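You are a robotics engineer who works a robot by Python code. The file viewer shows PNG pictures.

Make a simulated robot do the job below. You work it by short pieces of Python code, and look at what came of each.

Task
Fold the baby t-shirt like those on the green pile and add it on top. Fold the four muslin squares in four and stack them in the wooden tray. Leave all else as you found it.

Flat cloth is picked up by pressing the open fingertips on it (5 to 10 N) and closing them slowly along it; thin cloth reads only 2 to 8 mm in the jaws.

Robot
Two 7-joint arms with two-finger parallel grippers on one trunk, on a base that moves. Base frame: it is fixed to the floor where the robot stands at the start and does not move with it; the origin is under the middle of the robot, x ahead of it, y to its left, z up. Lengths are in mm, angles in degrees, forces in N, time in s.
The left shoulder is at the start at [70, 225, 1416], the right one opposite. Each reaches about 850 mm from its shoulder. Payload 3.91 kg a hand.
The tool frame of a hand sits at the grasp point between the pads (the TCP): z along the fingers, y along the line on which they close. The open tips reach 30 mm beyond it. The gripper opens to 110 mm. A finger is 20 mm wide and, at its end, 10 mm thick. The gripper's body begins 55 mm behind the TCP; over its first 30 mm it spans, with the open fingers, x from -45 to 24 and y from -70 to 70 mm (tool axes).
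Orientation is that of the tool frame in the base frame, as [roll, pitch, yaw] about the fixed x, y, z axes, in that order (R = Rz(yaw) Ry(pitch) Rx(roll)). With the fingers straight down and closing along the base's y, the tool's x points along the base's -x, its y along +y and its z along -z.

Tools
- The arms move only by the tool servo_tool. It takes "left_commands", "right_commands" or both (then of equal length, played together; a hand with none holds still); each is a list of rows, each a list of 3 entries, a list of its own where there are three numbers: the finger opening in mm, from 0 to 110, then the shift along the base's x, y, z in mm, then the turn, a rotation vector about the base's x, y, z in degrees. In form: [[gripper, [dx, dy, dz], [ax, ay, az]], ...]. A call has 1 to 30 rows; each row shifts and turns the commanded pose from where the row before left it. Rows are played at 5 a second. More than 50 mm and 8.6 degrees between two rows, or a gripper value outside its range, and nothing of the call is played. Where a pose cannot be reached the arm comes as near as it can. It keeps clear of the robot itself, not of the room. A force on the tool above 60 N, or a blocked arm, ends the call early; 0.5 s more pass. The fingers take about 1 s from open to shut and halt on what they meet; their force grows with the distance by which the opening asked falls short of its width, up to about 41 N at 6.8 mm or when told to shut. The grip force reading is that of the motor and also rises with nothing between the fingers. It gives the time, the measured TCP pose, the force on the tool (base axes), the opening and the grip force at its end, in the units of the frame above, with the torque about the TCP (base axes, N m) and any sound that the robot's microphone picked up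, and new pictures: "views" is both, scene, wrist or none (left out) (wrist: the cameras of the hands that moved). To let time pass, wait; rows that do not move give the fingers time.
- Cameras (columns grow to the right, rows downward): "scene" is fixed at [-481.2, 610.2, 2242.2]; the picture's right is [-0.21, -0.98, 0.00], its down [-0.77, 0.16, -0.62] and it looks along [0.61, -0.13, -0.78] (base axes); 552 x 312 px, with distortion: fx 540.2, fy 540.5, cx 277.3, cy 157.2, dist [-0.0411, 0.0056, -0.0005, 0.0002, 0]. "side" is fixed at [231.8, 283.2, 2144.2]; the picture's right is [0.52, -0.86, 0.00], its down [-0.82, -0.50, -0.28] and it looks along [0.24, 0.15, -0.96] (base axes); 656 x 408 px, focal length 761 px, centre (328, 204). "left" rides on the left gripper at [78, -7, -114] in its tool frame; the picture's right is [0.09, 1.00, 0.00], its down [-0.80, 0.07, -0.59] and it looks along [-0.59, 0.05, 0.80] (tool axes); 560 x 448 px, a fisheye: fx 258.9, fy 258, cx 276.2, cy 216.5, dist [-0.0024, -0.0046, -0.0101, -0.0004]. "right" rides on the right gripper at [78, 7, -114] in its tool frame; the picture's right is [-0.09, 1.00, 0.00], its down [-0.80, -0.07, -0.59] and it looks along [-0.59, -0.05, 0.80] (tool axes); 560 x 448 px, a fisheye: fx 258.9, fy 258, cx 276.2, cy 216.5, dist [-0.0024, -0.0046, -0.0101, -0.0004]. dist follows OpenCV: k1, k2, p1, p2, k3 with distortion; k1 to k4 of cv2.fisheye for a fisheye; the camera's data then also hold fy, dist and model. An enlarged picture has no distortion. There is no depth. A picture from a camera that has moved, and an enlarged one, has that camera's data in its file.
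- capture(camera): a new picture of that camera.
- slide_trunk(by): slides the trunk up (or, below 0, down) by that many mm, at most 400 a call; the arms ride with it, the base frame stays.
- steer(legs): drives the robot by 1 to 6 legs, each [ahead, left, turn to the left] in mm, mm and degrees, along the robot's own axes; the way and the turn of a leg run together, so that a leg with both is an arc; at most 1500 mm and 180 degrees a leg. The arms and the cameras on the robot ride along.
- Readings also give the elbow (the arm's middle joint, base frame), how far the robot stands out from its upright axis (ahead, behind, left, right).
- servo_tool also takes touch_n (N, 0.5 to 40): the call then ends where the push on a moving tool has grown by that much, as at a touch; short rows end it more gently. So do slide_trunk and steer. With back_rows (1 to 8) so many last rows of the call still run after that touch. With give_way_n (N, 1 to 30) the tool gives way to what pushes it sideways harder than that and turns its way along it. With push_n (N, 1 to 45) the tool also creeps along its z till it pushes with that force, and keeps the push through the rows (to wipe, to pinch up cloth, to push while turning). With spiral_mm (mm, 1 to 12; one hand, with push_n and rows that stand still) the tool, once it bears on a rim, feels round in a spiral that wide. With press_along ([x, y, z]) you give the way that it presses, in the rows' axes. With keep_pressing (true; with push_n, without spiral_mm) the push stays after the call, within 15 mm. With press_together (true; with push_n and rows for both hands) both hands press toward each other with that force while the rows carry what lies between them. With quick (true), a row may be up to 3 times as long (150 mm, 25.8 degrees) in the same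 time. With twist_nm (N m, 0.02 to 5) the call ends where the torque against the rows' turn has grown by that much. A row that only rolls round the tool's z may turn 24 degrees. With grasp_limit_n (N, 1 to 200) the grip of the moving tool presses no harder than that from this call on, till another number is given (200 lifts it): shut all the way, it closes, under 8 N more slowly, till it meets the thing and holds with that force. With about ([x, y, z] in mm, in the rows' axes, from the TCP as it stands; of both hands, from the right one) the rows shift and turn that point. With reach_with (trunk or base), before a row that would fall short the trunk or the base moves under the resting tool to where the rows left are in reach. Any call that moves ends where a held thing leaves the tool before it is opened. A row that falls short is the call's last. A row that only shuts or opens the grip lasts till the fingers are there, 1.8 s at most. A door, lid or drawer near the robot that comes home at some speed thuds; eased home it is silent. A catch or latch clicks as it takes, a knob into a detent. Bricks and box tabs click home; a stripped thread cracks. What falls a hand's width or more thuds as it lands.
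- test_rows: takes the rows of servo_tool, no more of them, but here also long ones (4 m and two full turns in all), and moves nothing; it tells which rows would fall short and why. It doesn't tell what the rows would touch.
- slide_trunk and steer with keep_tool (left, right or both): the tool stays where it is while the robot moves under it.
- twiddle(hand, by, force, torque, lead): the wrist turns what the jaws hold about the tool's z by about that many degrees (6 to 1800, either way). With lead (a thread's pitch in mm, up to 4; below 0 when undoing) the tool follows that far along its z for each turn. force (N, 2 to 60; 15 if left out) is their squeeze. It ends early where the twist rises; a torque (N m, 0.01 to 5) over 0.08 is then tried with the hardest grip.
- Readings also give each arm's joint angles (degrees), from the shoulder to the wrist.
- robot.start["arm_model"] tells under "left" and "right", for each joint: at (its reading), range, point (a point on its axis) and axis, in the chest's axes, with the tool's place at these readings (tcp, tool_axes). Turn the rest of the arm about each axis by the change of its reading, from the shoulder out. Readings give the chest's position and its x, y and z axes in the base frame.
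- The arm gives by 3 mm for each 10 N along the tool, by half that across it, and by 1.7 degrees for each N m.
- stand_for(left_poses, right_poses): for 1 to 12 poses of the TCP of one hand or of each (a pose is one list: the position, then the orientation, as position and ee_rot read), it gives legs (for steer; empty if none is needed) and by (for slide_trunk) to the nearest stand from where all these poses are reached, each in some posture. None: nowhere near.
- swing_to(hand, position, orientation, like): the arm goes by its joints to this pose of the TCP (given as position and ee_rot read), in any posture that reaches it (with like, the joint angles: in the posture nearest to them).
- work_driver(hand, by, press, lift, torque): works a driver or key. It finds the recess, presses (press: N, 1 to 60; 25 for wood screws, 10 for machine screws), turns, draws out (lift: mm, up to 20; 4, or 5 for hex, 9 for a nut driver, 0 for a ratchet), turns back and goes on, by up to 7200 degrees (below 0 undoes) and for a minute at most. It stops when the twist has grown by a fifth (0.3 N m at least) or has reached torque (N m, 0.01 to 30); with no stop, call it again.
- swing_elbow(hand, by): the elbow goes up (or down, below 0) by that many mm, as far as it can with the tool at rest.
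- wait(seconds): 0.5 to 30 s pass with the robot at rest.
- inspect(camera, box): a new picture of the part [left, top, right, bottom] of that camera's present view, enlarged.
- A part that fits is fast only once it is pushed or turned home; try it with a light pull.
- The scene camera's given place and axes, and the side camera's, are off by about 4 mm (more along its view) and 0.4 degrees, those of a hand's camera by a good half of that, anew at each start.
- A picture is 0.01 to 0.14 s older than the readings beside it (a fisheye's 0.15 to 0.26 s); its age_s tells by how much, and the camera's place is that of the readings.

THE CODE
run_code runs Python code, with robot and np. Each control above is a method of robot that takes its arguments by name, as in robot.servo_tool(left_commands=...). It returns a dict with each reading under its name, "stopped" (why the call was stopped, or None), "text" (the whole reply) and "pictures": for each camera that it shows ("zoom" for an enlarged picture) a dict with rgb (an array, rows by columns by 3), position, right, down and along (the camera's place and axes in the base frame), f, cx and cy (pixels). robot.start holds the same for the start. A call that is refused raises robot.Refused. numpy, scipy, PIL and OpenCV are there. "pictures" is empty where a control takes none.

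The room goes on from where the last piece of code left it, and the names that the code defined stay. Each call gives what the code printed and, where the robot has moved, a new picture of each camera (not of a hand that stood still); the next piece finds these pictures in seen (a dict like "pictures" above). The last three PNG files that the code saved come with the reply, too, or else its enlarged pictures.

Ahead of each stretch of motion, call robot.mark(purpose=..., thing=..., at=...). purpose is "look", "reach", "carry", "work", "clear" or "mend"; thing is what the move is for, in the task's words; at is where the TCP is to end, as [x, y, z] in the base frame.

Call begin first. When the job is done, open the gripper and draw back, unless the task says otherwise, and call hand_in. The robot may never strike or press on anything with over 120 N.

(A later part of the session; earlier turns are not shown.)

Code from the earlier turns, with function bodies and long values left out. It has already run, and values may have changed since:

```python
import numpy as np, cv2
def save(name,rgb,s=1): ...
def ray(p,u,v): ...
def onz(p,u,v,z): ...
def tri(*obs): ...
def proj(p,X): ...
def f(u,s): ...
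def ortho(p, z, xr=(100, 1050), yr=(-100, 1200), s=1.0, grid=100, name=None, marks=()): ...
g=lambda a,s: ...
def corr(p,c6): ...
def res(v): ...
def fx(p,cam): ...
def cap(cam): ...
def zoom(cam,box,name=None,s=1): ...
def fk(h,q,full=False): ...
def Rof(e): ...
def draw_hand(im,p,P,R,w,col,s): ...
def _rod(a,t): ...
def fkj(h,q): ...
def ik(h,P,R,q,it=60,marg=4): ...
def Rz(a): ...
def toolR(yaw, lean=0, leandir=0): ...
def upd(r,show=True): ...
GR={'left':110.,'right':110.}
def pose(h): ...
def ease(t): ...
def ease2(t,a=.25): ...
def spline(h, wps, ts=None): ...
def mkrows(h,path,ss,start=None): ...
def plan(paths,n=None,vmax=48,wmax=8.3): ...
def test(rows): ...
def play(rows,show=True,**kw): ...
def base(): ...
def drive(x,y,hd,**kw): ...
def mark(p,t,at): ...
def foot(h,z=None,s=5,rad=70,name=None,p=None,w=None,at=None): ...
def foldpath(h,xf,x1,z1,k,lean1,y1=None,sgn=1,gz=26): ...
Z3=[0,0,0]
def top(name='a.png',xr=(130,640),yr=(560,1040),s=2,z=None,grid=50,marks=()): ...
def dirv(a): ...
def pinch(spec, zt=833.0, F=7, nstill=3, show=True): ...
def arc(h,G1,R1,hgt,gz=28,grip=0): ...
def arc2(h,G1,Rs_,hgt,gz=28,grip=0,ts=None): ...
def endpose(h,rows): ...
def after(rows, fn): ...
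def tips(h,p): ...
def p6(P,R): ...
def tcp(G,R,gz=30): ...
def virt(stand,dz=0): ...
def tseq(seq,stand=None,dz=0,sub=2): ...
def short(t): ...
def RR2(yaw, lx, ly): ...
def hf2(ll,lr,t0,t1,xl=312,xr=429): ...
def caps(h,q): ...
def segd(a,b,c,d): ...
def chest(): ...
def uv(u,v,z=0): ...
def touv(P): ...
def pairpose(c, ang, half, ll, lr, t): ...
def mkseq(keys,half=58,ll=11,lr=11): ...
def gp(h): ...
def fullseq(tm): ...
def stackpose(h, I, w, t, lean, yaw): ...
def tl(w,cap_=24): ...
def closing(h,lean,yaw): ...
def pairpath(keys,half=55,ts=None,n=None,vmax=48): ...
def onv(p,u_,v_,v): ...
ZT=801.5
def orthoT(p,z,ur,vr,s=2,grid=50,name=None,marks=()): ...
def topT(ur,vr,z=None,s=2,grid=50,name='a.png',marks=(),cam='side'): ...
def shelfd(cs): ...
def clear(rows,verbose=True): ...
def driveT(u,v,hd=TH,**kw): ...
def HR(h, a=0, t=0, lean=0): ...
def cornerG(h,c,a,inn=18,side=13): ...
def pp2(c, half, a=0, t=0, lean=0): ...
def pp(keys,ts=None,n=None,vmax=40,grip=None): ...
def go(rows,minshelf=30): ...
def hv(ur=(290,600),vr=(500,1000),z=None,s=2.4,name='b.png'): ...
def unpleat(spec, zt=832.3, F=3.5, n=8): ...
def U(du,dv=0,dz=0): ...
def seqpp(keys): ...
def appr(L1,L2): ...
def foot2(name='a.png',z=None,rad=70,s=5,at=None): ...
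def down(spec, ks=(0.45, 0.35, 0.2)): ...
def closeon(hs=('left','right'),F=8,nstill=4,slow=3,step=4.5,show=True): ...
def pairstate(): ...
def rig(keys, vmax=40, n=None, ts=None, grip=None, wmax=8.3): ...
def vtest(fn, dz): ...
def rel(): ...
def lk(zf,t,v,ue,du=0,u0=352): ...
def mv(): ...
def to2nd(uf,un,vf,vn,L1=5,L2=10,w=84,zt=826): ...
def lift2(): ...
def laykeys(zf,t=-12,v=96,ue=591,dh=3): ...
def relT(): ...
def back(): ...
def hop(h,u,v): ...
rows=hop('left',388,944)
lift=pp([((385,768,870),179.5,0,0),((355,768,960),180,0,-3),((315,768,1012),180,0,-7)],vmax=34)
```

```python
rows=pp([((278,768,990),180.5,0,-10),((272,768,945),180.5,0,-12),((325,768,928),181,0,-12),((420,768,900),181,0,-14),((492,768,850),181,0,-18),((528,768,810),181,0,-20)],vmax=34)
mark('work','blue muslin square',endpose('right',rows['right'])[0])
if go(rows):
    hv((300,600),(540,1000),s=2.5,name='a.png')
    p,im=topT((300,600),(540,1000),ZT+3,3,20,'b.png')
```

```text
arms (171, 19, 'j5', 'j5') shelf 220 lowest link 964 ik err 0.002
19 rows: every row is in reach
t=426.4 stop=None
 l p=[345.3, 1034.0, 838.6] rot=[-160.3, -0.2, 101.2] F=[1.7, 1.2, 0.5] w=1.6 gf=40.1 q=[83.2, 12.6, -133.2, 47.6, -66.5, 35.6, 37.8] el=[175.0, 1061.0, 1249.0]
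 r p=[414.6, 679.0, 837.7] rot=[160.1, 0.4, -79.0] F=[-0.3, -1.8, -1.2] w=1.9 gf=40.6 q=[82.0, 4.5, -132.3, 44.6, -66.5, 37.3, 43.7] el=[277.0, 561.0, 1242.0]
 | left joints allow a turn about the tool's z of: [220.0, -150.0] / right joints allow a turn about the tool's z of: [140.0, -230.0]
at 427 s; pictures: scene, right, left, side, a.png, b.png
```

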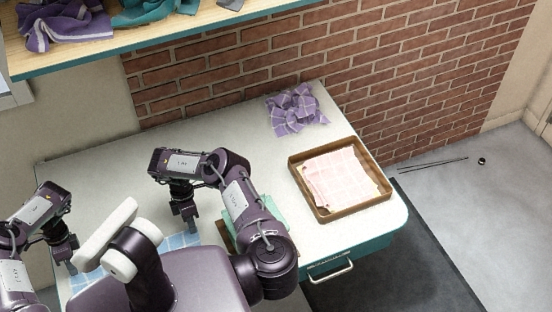

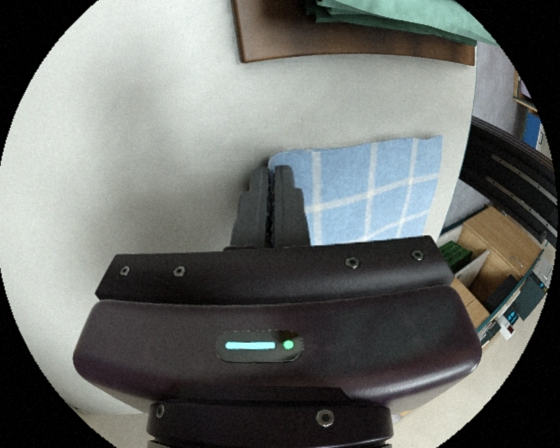

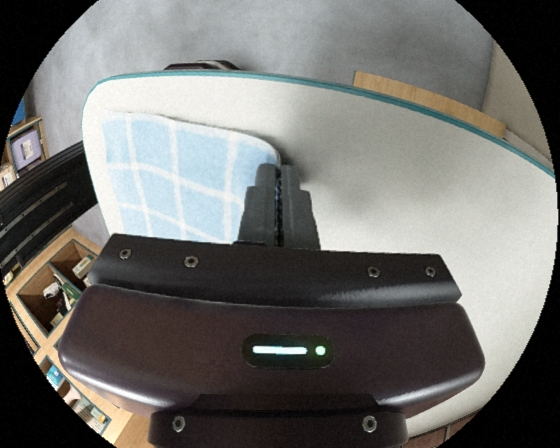

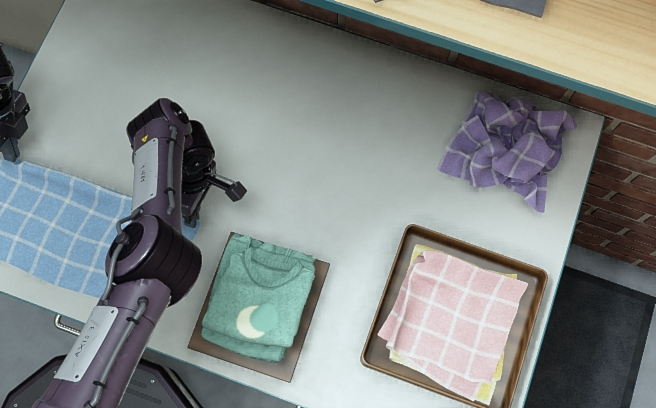

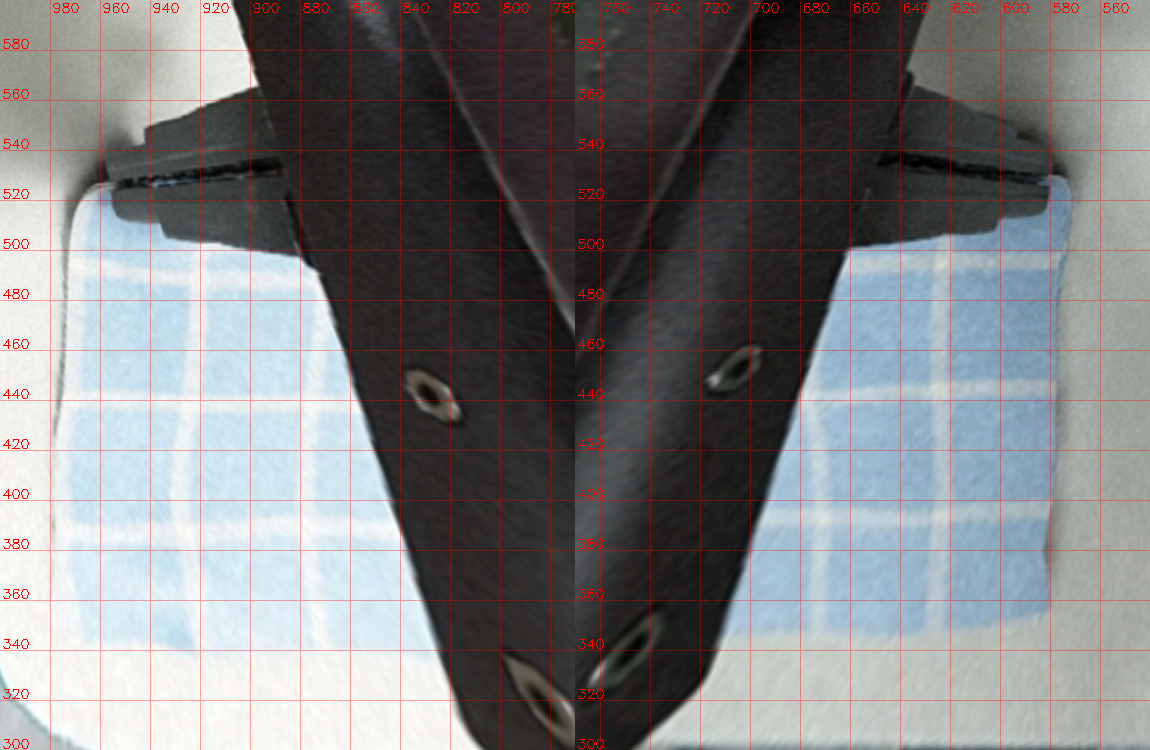

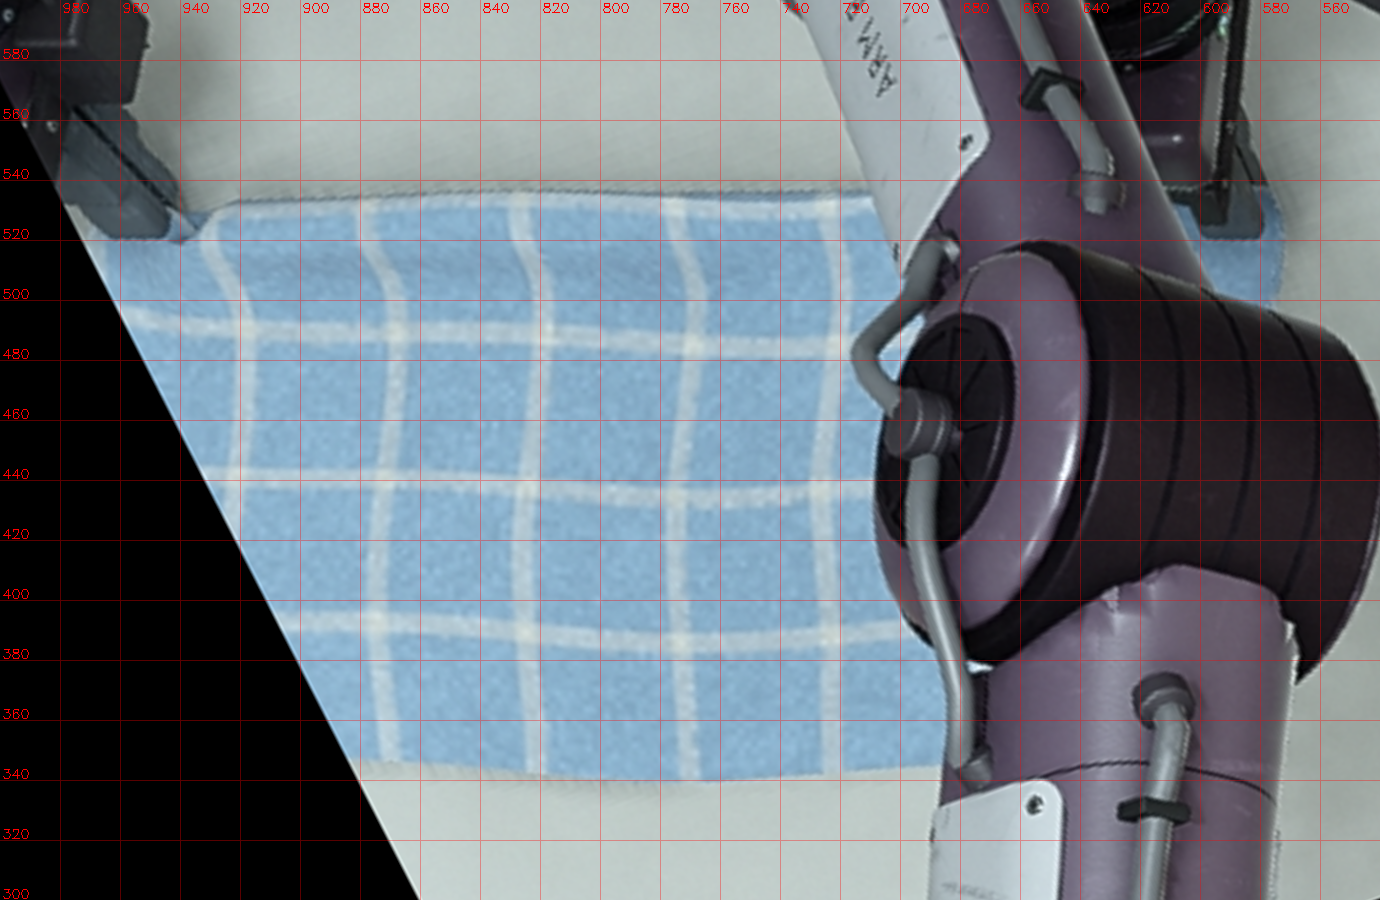

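```python
def to2nd(uf,un,vf,vn,L1=4,L2=9,w=86,zt=826):
    Rl=HR('left',-90,0,L1);Rr_=HR('right',-90,0,L2)
    Rl1=HR('left',-30,-10,2);Rr1=HR('right',-40,-8,5)
    return plan({'left':spline('left',[(tcp(uv(uf+16,vf+115,872),Rl1),Rl1,60),(tcp(uv(uf,vf,zt),Rl),Rl,w)],[.42,1]),'right':spline('right',[(tcp(uv(un+55,vn-135,872),Rr1),Rr1,60),(tcp(uv(un,vn,zt),Rr_),Rr_,w)],[.48,1])},vmax=36)
mark('clear','blue muslin square',uv(540,587,900))
play({h:[[14,Z3,Z3],[26,U(-1,0,2),Z3],[26,U(4,0,9),Z3]] for h in('left','right')},show=False)
upd(robot.slide_trunk(by=60.),False)
rows=to2nd(519,375,768,772)
allr=after(rows,lambda:down({'left':(519,768,803,86),'right':(375,772,804,86)}));clear(allr)
if test(allr):
    mark('reach','blue muslin square',uv(375,772,834));play(rows)
    foot2(rad=70,s=5,z=ZT+2)
    pl,pr=cap('left'),cap('right')
    save('b.png',np.vstack([orthoT(pl,ZT+2,(440,580),(550,1000),3,20),orthoT(pr,ZT+2,(320,460),(550,1000),3,20)]))
```

```text
arms (8, 20, 'j5', 'j5') shelf 186 lowest link 973 ik err 0.002
20 rows: every row is in reach
t=434.0 stop=None
 l p=[362.1, 853.5, 856.7] rot=[180.0, 4.2, 11.1] F=[0.0, 2.0, 1.8] w=85.8 gf=0.0 q=[79.2, 0.7, -126.4, 57.6, -54.9, 12.4, -26.9] el=[188.0, 998.0, 1289.0]
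 r p=[214.2, 829.1, 856.2] rot=[179.9, 8.8, -168.8] F=[-1.3, -0.9, 1.1] w=86.1 gf=0.1 q=[61.5, 5.8, -105.1, 86.1, -67.5, -36.0, 168.1] el=[244.0, 551.9, 1209.0]
 | left joints allow a turn about the tool's z of: [160.0, -310.0] / right joints allow a turn about the tool's z of: [180.0, -360.0]
left [517.4 767.8 803.5]
right [374.4 772.4 803.5]
at 434 s; pictures: scene, right, left, side, a.png, b.png
```

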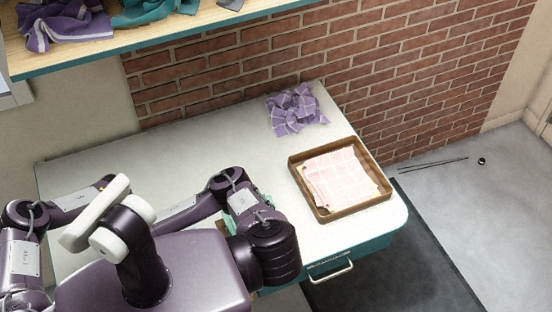

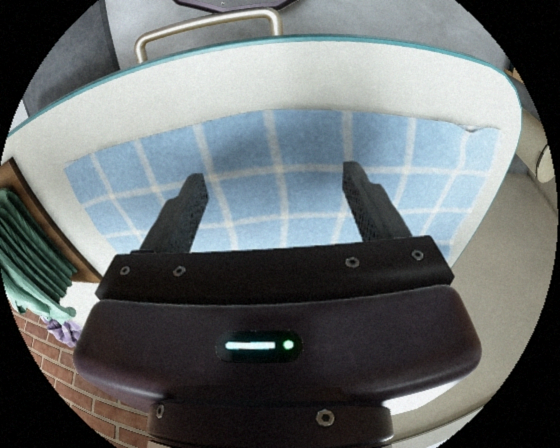

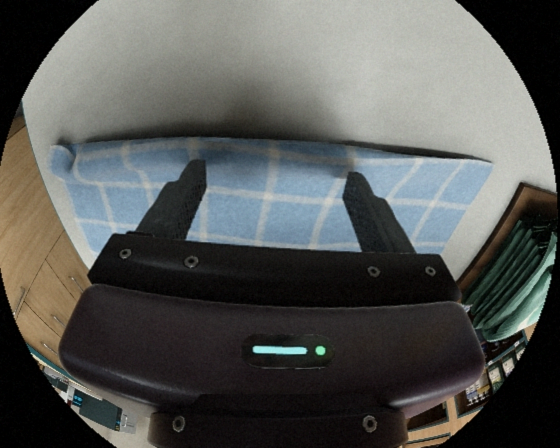

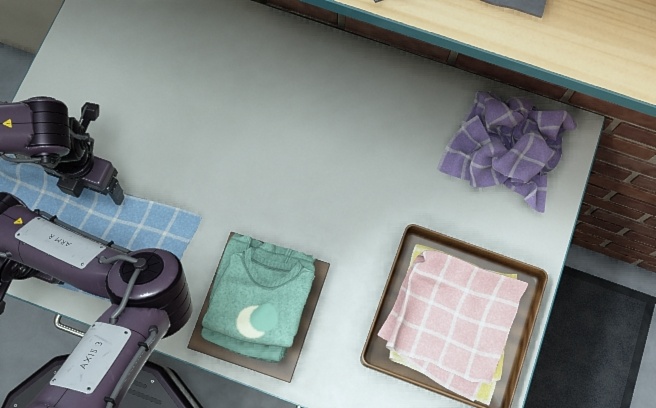

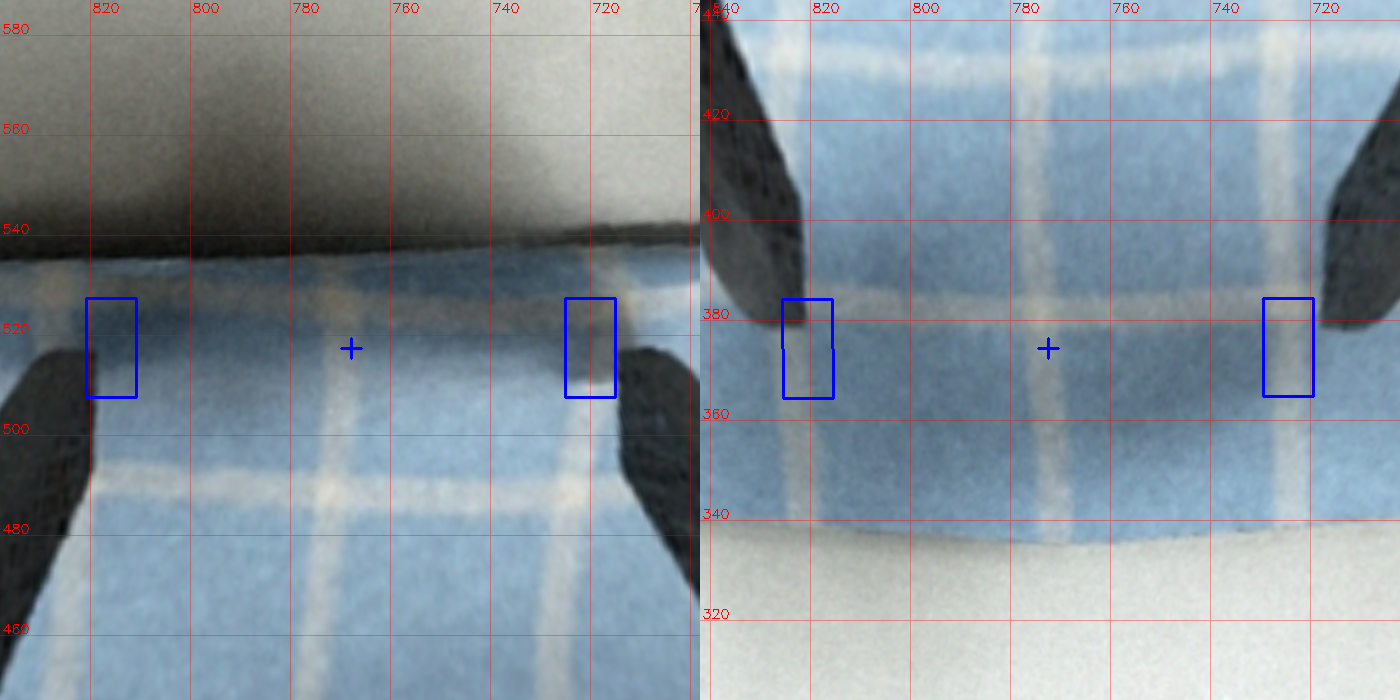

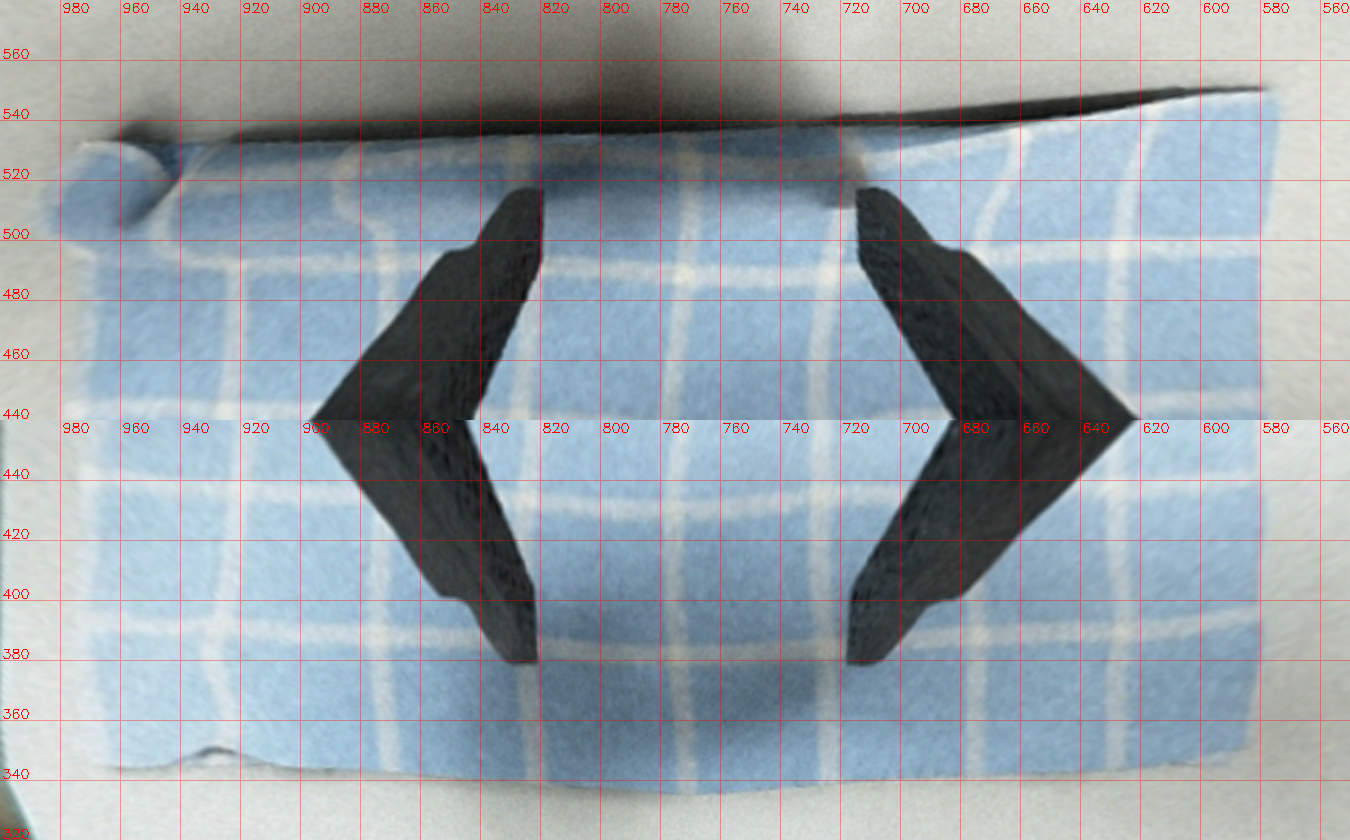

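```python
rows=down({'left':(519,772,803,GR['left']),'right':(376,774.5,804,GR['right'])},ks=(.4,.35,.25));clear(rows)
if test(rows):
    play(rows,show=False)
    mark('work','blue muslin square',pose('right')[0])
    closeon(F=9,nstill=3,slow=2,step=6)
    pl,pr=cap('left'),cap('right')
    save('a.png',np.vstack([orthoT(pl,ZT+2,(440,580),(550,1000),3,20),orthoT(pr,ZT+2,(320,460),(550,1000),3,20)]))
    save('b.png',np.hstack([zoom('left',[200,80,360,240])['rgb'],zoom('right',[190,80,350,240])['rgb']]),1.2)
```

```text
arms (20, 1, 'j5', 'j5') shelf 255 lowest link 973 ik err 0.001
3 rows: every row is in reach
t=445.4 stop=None
 l p=[363.3, 857.2, 833.0] rot=[179.8, 3.8, 10.9] F=[0.8, 1.0, 6.7] w=2.6 gf=18.6 q=[74.2, -0.3, -124.3, 51.0, -55.1, 10.6, -32.0] el=[182.0, 991.0, 1265.0]
 r p=[216.0, 831.8, 832.8] rot=[179.7, 8.7, -168.8] F=[-2.1, -1.3, 10.1] w=2.9 gf=38.3 q=[56.0, 6.0, -102.1, 80.9, -64.7, -39.2, 160.5] el=[230.0, 548.0, 1186.0]
 | left joints allow a turn about the tool's z of: [150.0, -320.0] / right joints allow a turn about the tool's z of: [170.0, -360.0]
at 445 s; pictures: scene, right, left, side, a.png, b.png
```

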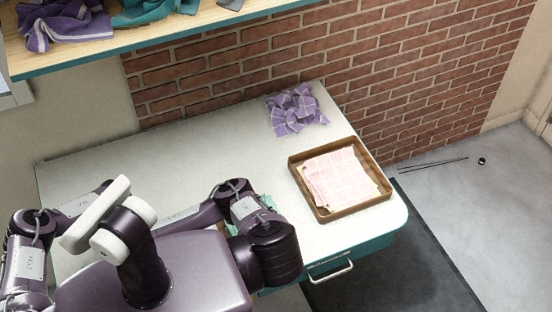

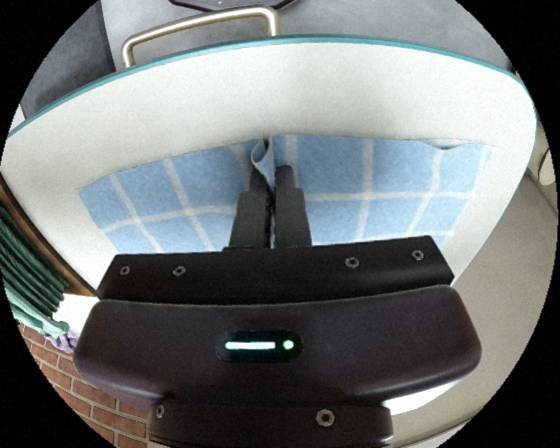

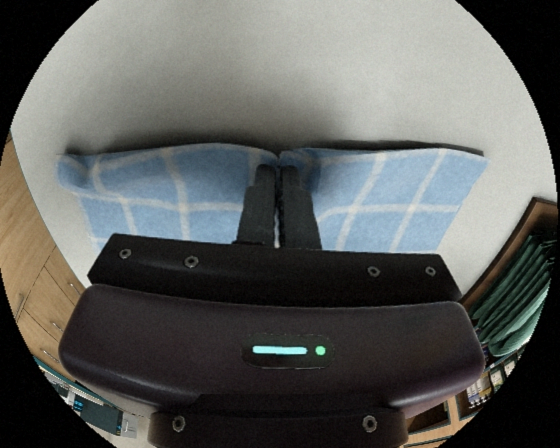

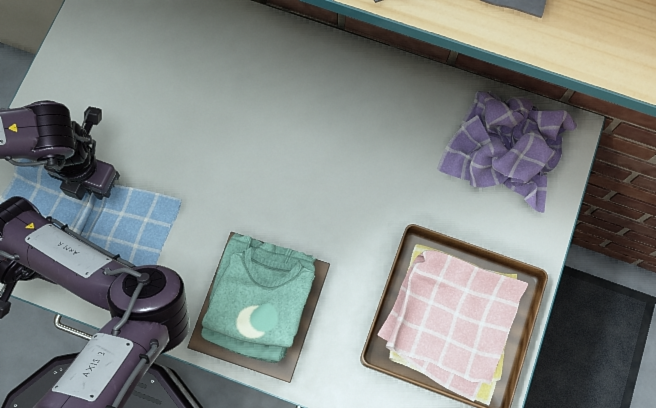

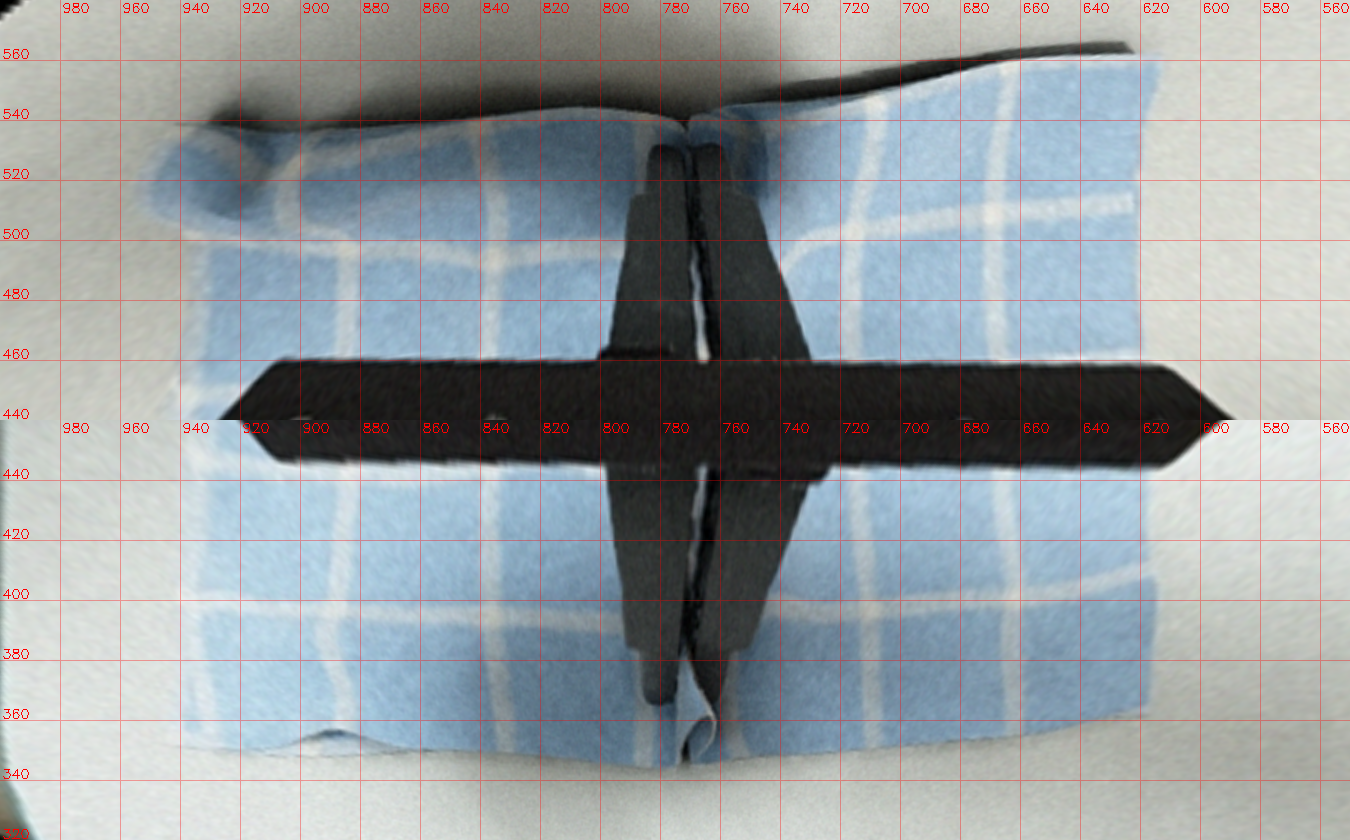

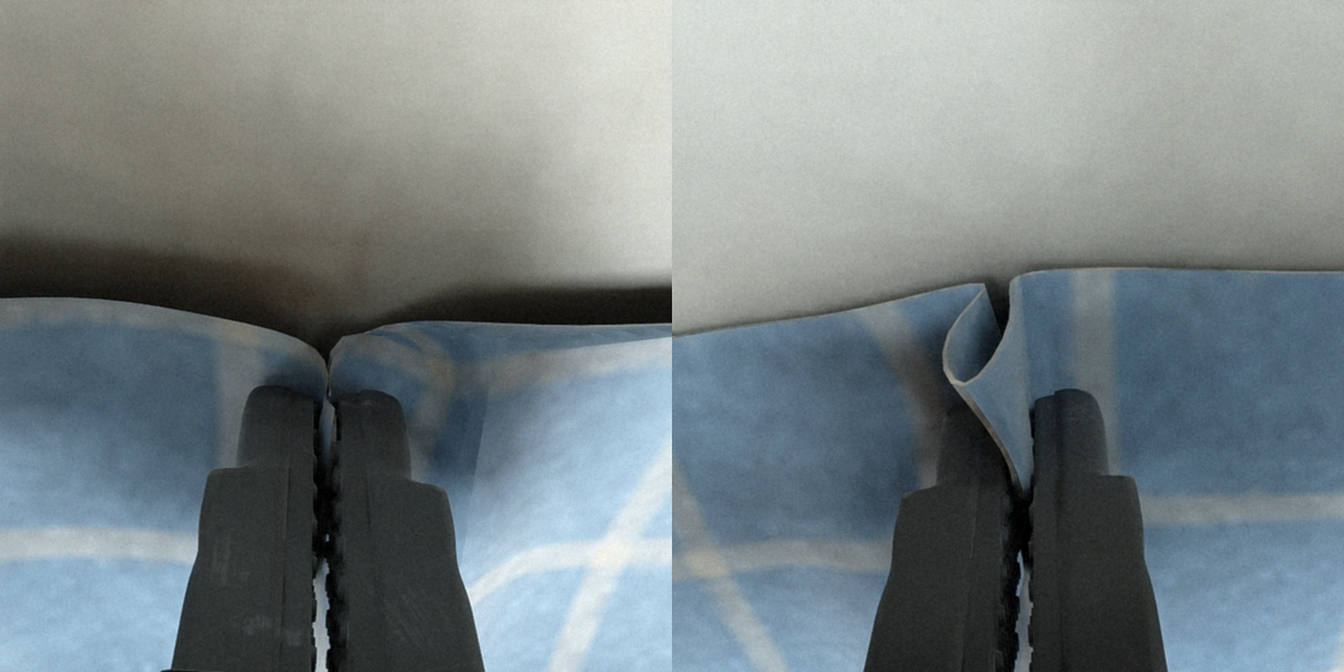

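```python
mark('carry','blue muslin square',uv(327,660,1115))
upd(robot.slide_trunk(by=75.),False)
save('a.png',np.hstack([zoom('left',[130,60,430,300])['rgb'],zoom('right',[120,60,420,300])['rgb']]),1.3)
def lift2():
    c0,a0,hf,_=pairstate();b=touv(np.r_[base()[:2],0])
    return rig([((c0[0]-6,c0[1],965),a0+5,0,.5),((395,(c0[1]+b[1])/2,1055),-45,0,1),((b[0]+315,b[1],1085),0,0,1.5)],vmax=38)
rows=lift2()
if go(rows):
    save('b.png',np.hstack([zoom('left',[190,50,370,230])['rgb'],zoom('right',[180,30,360,210])['rgb']]),1.3)
    print(pairstate())
```

```text
arms (21, 4, 'j5', 'j5') shelf 132 lowest link 1047 ik err 0.002
21 rows: every row is in reach
t=451.4 stop=None
 l p=[165.9, 851.7, 1115.1] rot=[-179.7, 4.3, 102.1] F=[2.3, -0.2, 1.8] w=2.6 gf=18.3 q=[95.3, 32.3, -107.0, 129.8, -71.9, -6.0, 96.7] el=[129.0, 1146.0, 1450.0]
 r p=[195.9, 702.8, 1115.3] rot=[179.7, 9.1, -78.2] F=[-1.6, 1.4, -0.2] w=2.9 gf=38.7 q=[92.7, 39.1, -105.4, 131.7, -69.2, -7.4, 89.6] el=[260.0, 389.0, 1438.0]
 | left joints allow a turn about the tool's z of: [280.0, -70.0] / right joints allow a turn about the tool's z of: [80.0, -270.0]
(array([ 327. ,  729.1, 1085.4]), np.float64(0.2767890521777554), np.float64(72.44920726616576), np.float64(-0.5))
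at 452 s; pictures: scene, right, left, side, a.png, b.png
```

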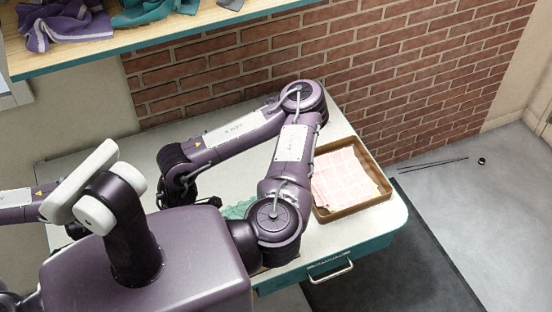

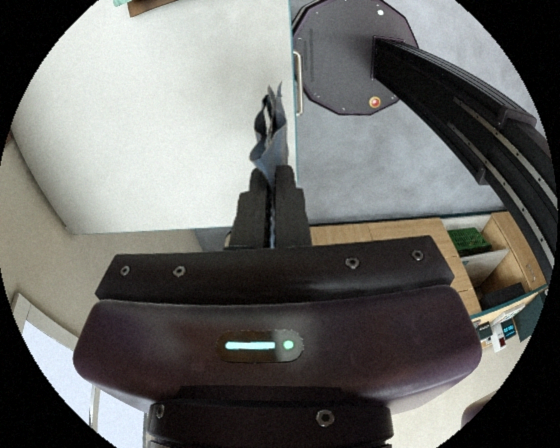

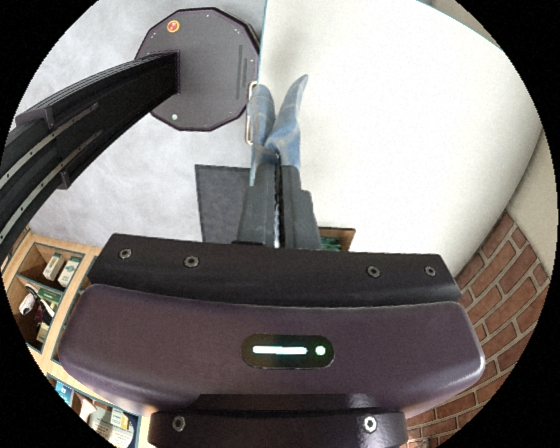

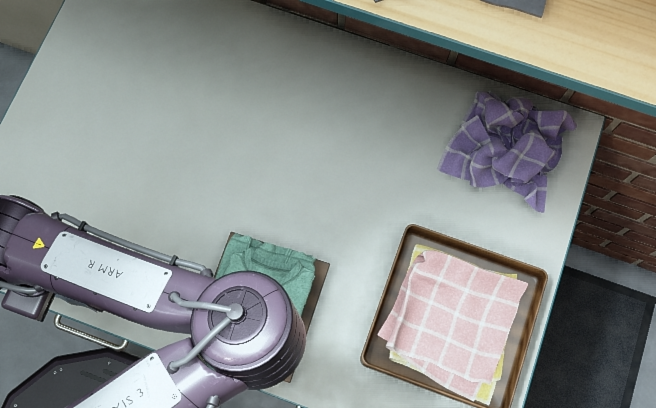

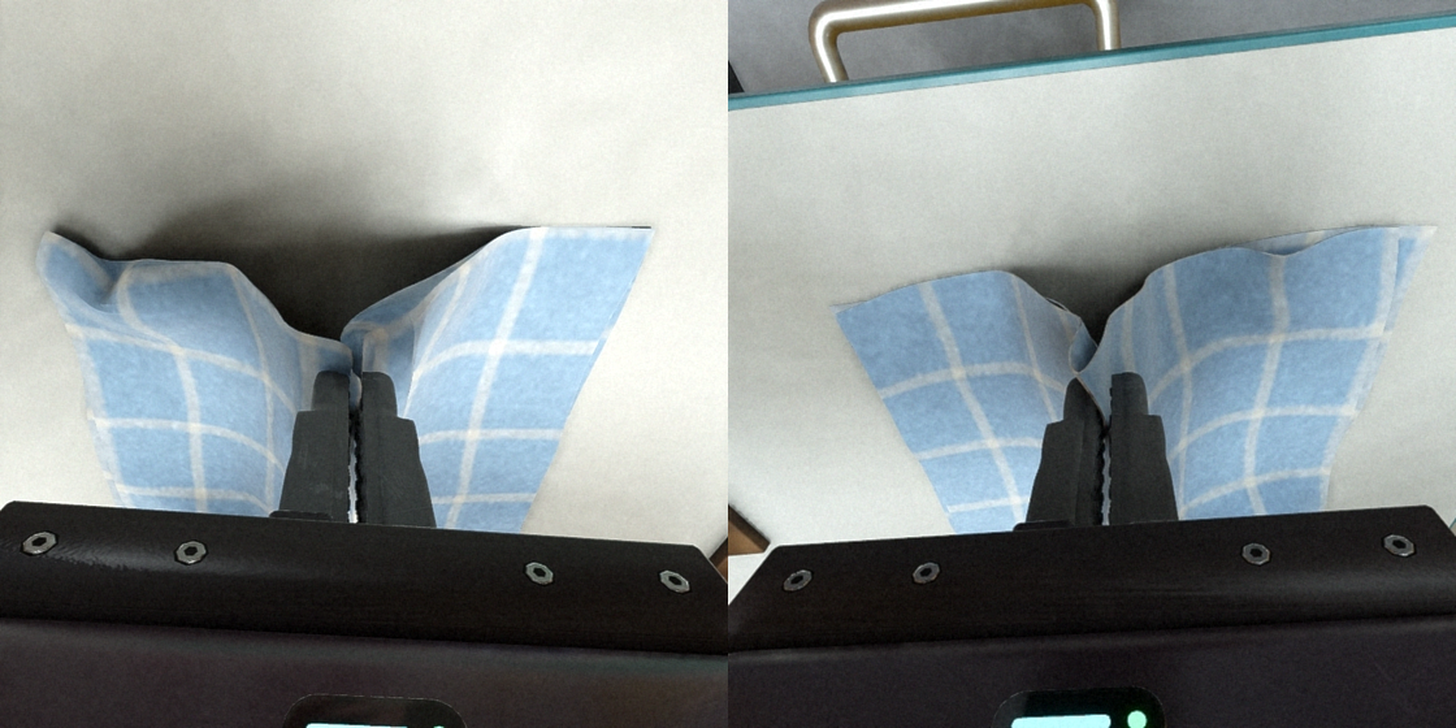

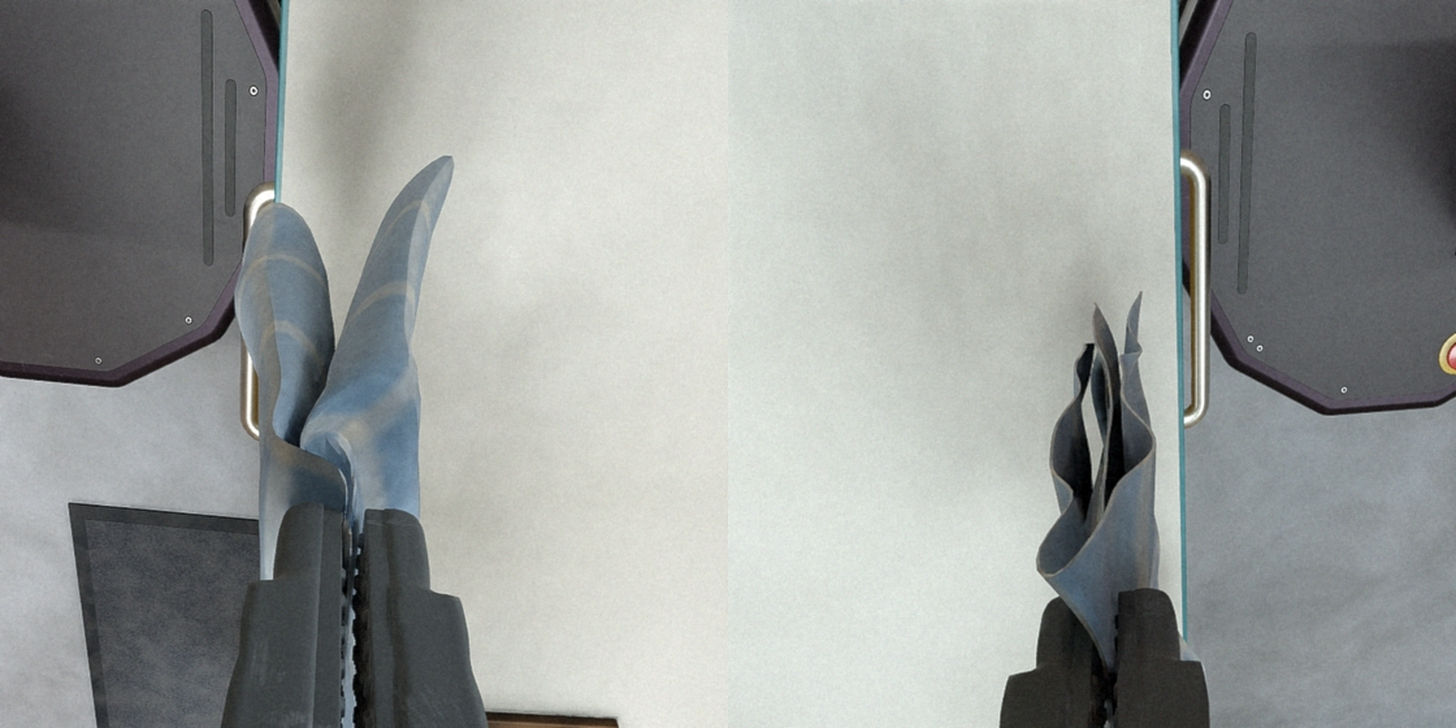

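```python
mark('carry','blue muslin square',uv(597,24,858))
driveT(40,90)
upd(robot.slide_trunk(by=-78.),False)
print(pairstate(),touv(np.r_[base()[:2],0]))
rows=rig(laykeys(819,-12,95,594,1),vmax=24)
if go(rows):
    print(pairstate())
    pl,pr=cap('left'),cap('right')
    save('a.png',np.hstack([pl['rgb'],pr['rgb']]),1.4)
    p,im=topT((370,690),(-70,250),825,3,20,'b.png')
```

```text
t=456.1 stop=None
 l p=[313.7, 204.0, 1117.5] rot=[180.0, 4.1, 100.7] F=[0.7, 0.7, 2.2] w=2.6 gf=18.2 q=[95.1, 29.1, -106.7, 126.3, -72.3, -4.7, 96.5] el=[296.0, 486.0, 1450.0]
 r p=[338.5, 54.7, 1117.4] rot=[-179.8, 8.8, -79.3] F=[-0.9, 0.2, -0.1] w=2.9 gf=38.4 q=[92.6, 41.8, -106.1, 130.8, -68.3, -7.1, 85.7] el=[392.0, -274.0, 1436.0]
[21.7 77.7  9.9]
(array([ 344.3,   65.6, 1010.7]), np.float64(-1.7104073769865207), np.float64(71.99828698866699), np.float64(0.0)) [36.2 72.   0. ]
arms (15, 18, 'j5', 'j5') shelf 164 lowest link 993 ik err 0.039
21 rows: every row is in reach
t=462.5 stop=None
 l p=[556.6, 282.2, 856.5] rot=[-168.4, 4.1, 103.3] F=[0.5, -1.4, 2.5] w=2.6 gf=18.9 q=[70.1, -10.0, -145.8, 16.8, -53.1, 49.7, 51.5] el=[328.0, 296.0, 1238.0]
 r p=[583.7, 132.6, 858.3] rot=[168.6, 9.4, -79.7] F=[-1.8, 0.0, -0.3] w=2.9 gf=38.4 q=[70.8, -11.2, -147.6, 19.3, -42.3, 53.2, 57.4] el=[382.0, -17.0, 1241.0]
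 | left joints allow a turn about the tool's z of: [230.0, -130.0] / right joints allow a turn about the tool's z of: [120.0, -220.0]
(array([593.5,  95. , 828.2]), np.float64(-0.8704490134856856), np.float64(72.41646522029683), np.float64(-2.099999999999909))
at 463 s; pictures: scene, right, left, side, a.png, b.png
```

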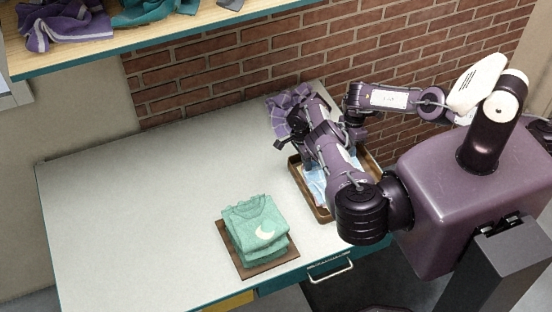

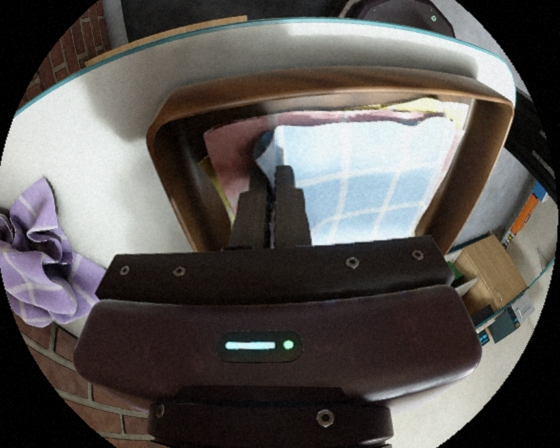

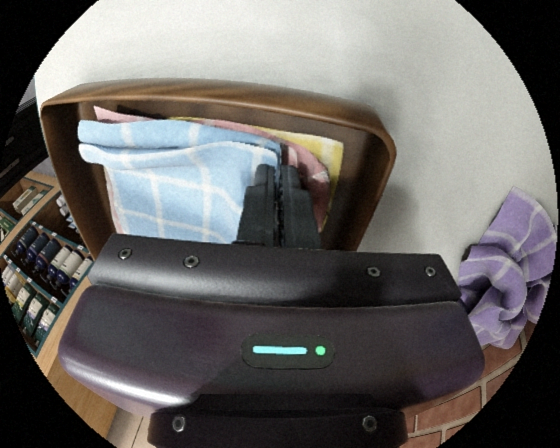

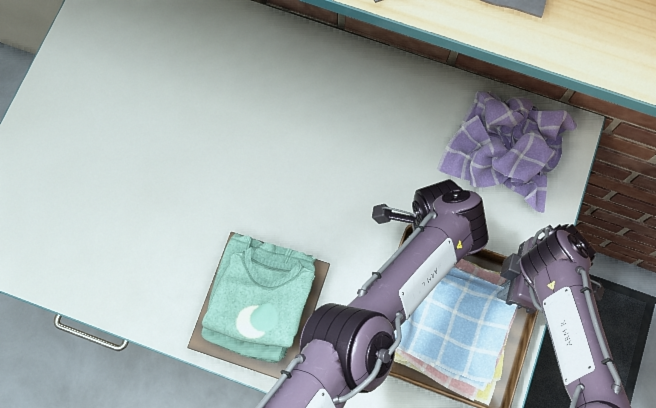

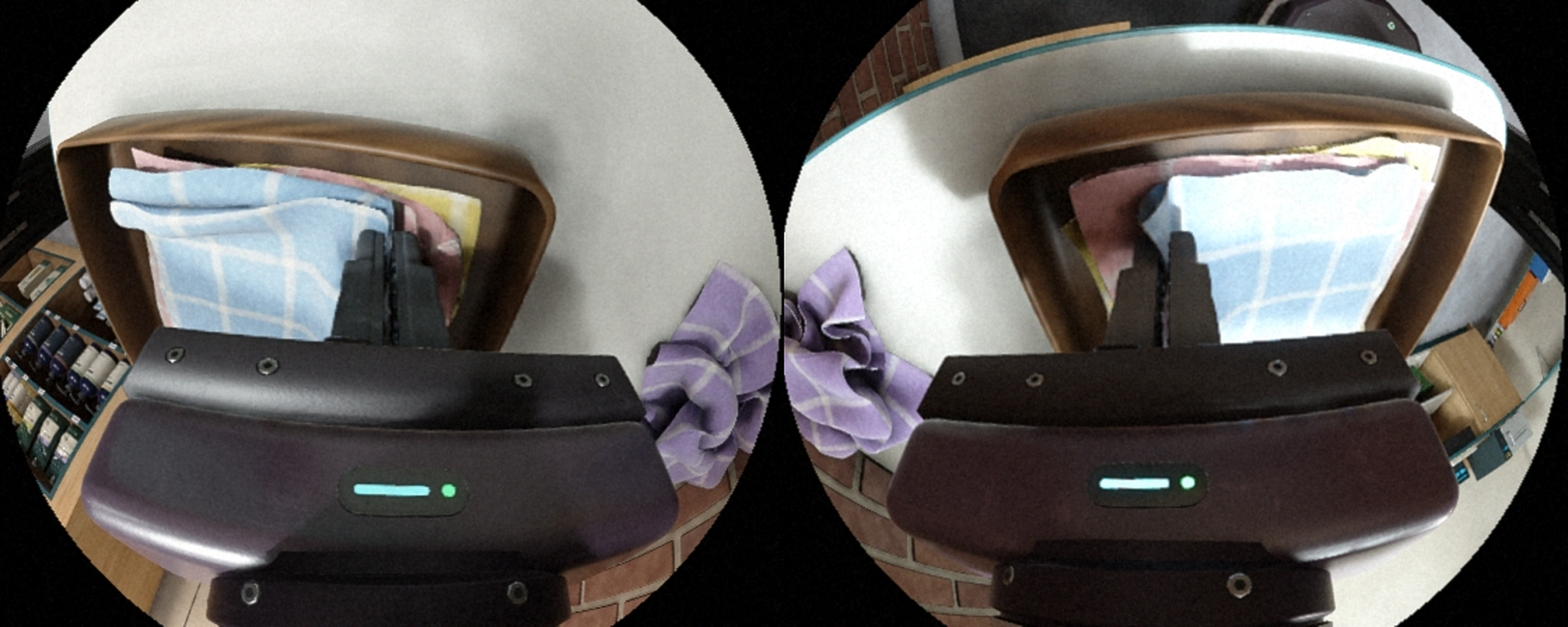

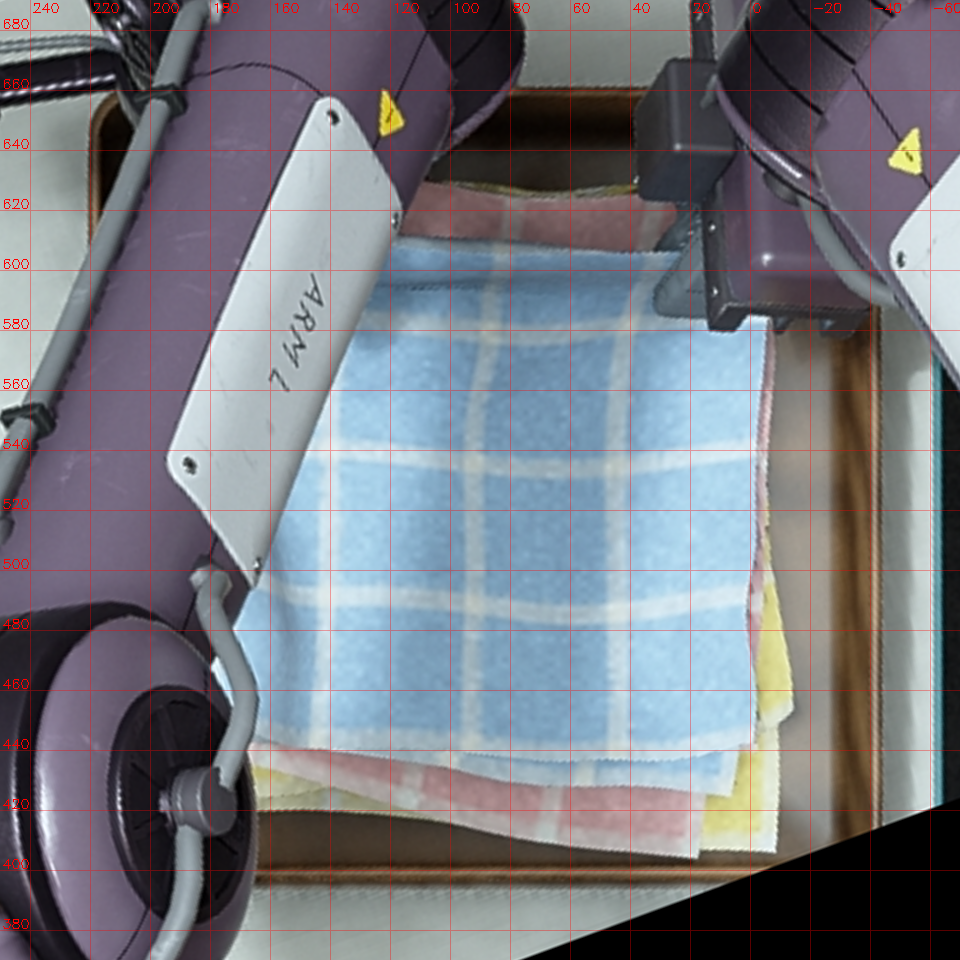

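```python
def relT(): return {h:[[14,U(0,0,0),Z3],[26,U(-2,0,1),[0.,0.,0.]],[26,U(-2,0,6),Z3],[26,U(2,0,12),Z3],[26,U(6,0,14),Z3],[26,U(7,0,16),Z3],[26,U(4,0,20),Z3]] for h in('left','right')}
def back():
    b=touv(np.r_[base()[:2],0]);Rl=HR('left',0,4,5);Rr_=HR('right',0,4,5)
    return plan({'left':spline('left',[(tcp(uv(b[0]+562,b[1]+120,945),Rl),Rl,44)]),'right':spline('right',[(tcp(uv(b[0]+570,b[1]-85,945),Rr_),Rr_,44)])},vmax=30)
allr=after(relT(),back)
mark('clear','blue muslin square',endpose('right',allr['right'])[0])
if go(allr):
    p,im=topT((370,690),(-70,250),825,3,20,'a.png')
    p,im=topT((730,990),(-50,230),806,4,20,'b.png')
    save('c.png',np.hstack([zoom('left',[350,100,510,270])['rgb'],zoom('right',[45,105,205,275])['rgb']]),1.4)
```

```text
arms (18, 7, 'j5', 'j5') shelf 128 lowest link 993 ik err 0.002
9 rows: every row is in reach
t=466.3 stop=None
 l p=[549.9, 305.2, 971.3] rot=[176.7, 4.8, 101.0] F=[0.3, 1.4, 2.4] w=44.5 gf=0.1 q=[87.8, 22.2, -111.2, 71.2, -63.2, 5.2, 52.0] el=[315.0, 456.0, 1335.0]
 r p=[598.7, 100.2, 971.7] rot=[-176.4, 4.5, -78.5] F=[-0.8, -2.3, 0.9] w=43.8 gf=0.0 q=[91.6, 14.4, -120.4, 66.7, -56.4, 13.2, 55.0] el=[428.0, -137.0, 1351.0]
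 | left joints allow a turn about the tool's z of: [240.0, -130.0] / right joints allow a turn about the tool's z of: [130.0, -250.0]
at 466 s; pictures: scene, right, left, side, a.png, b.png, c.png
```

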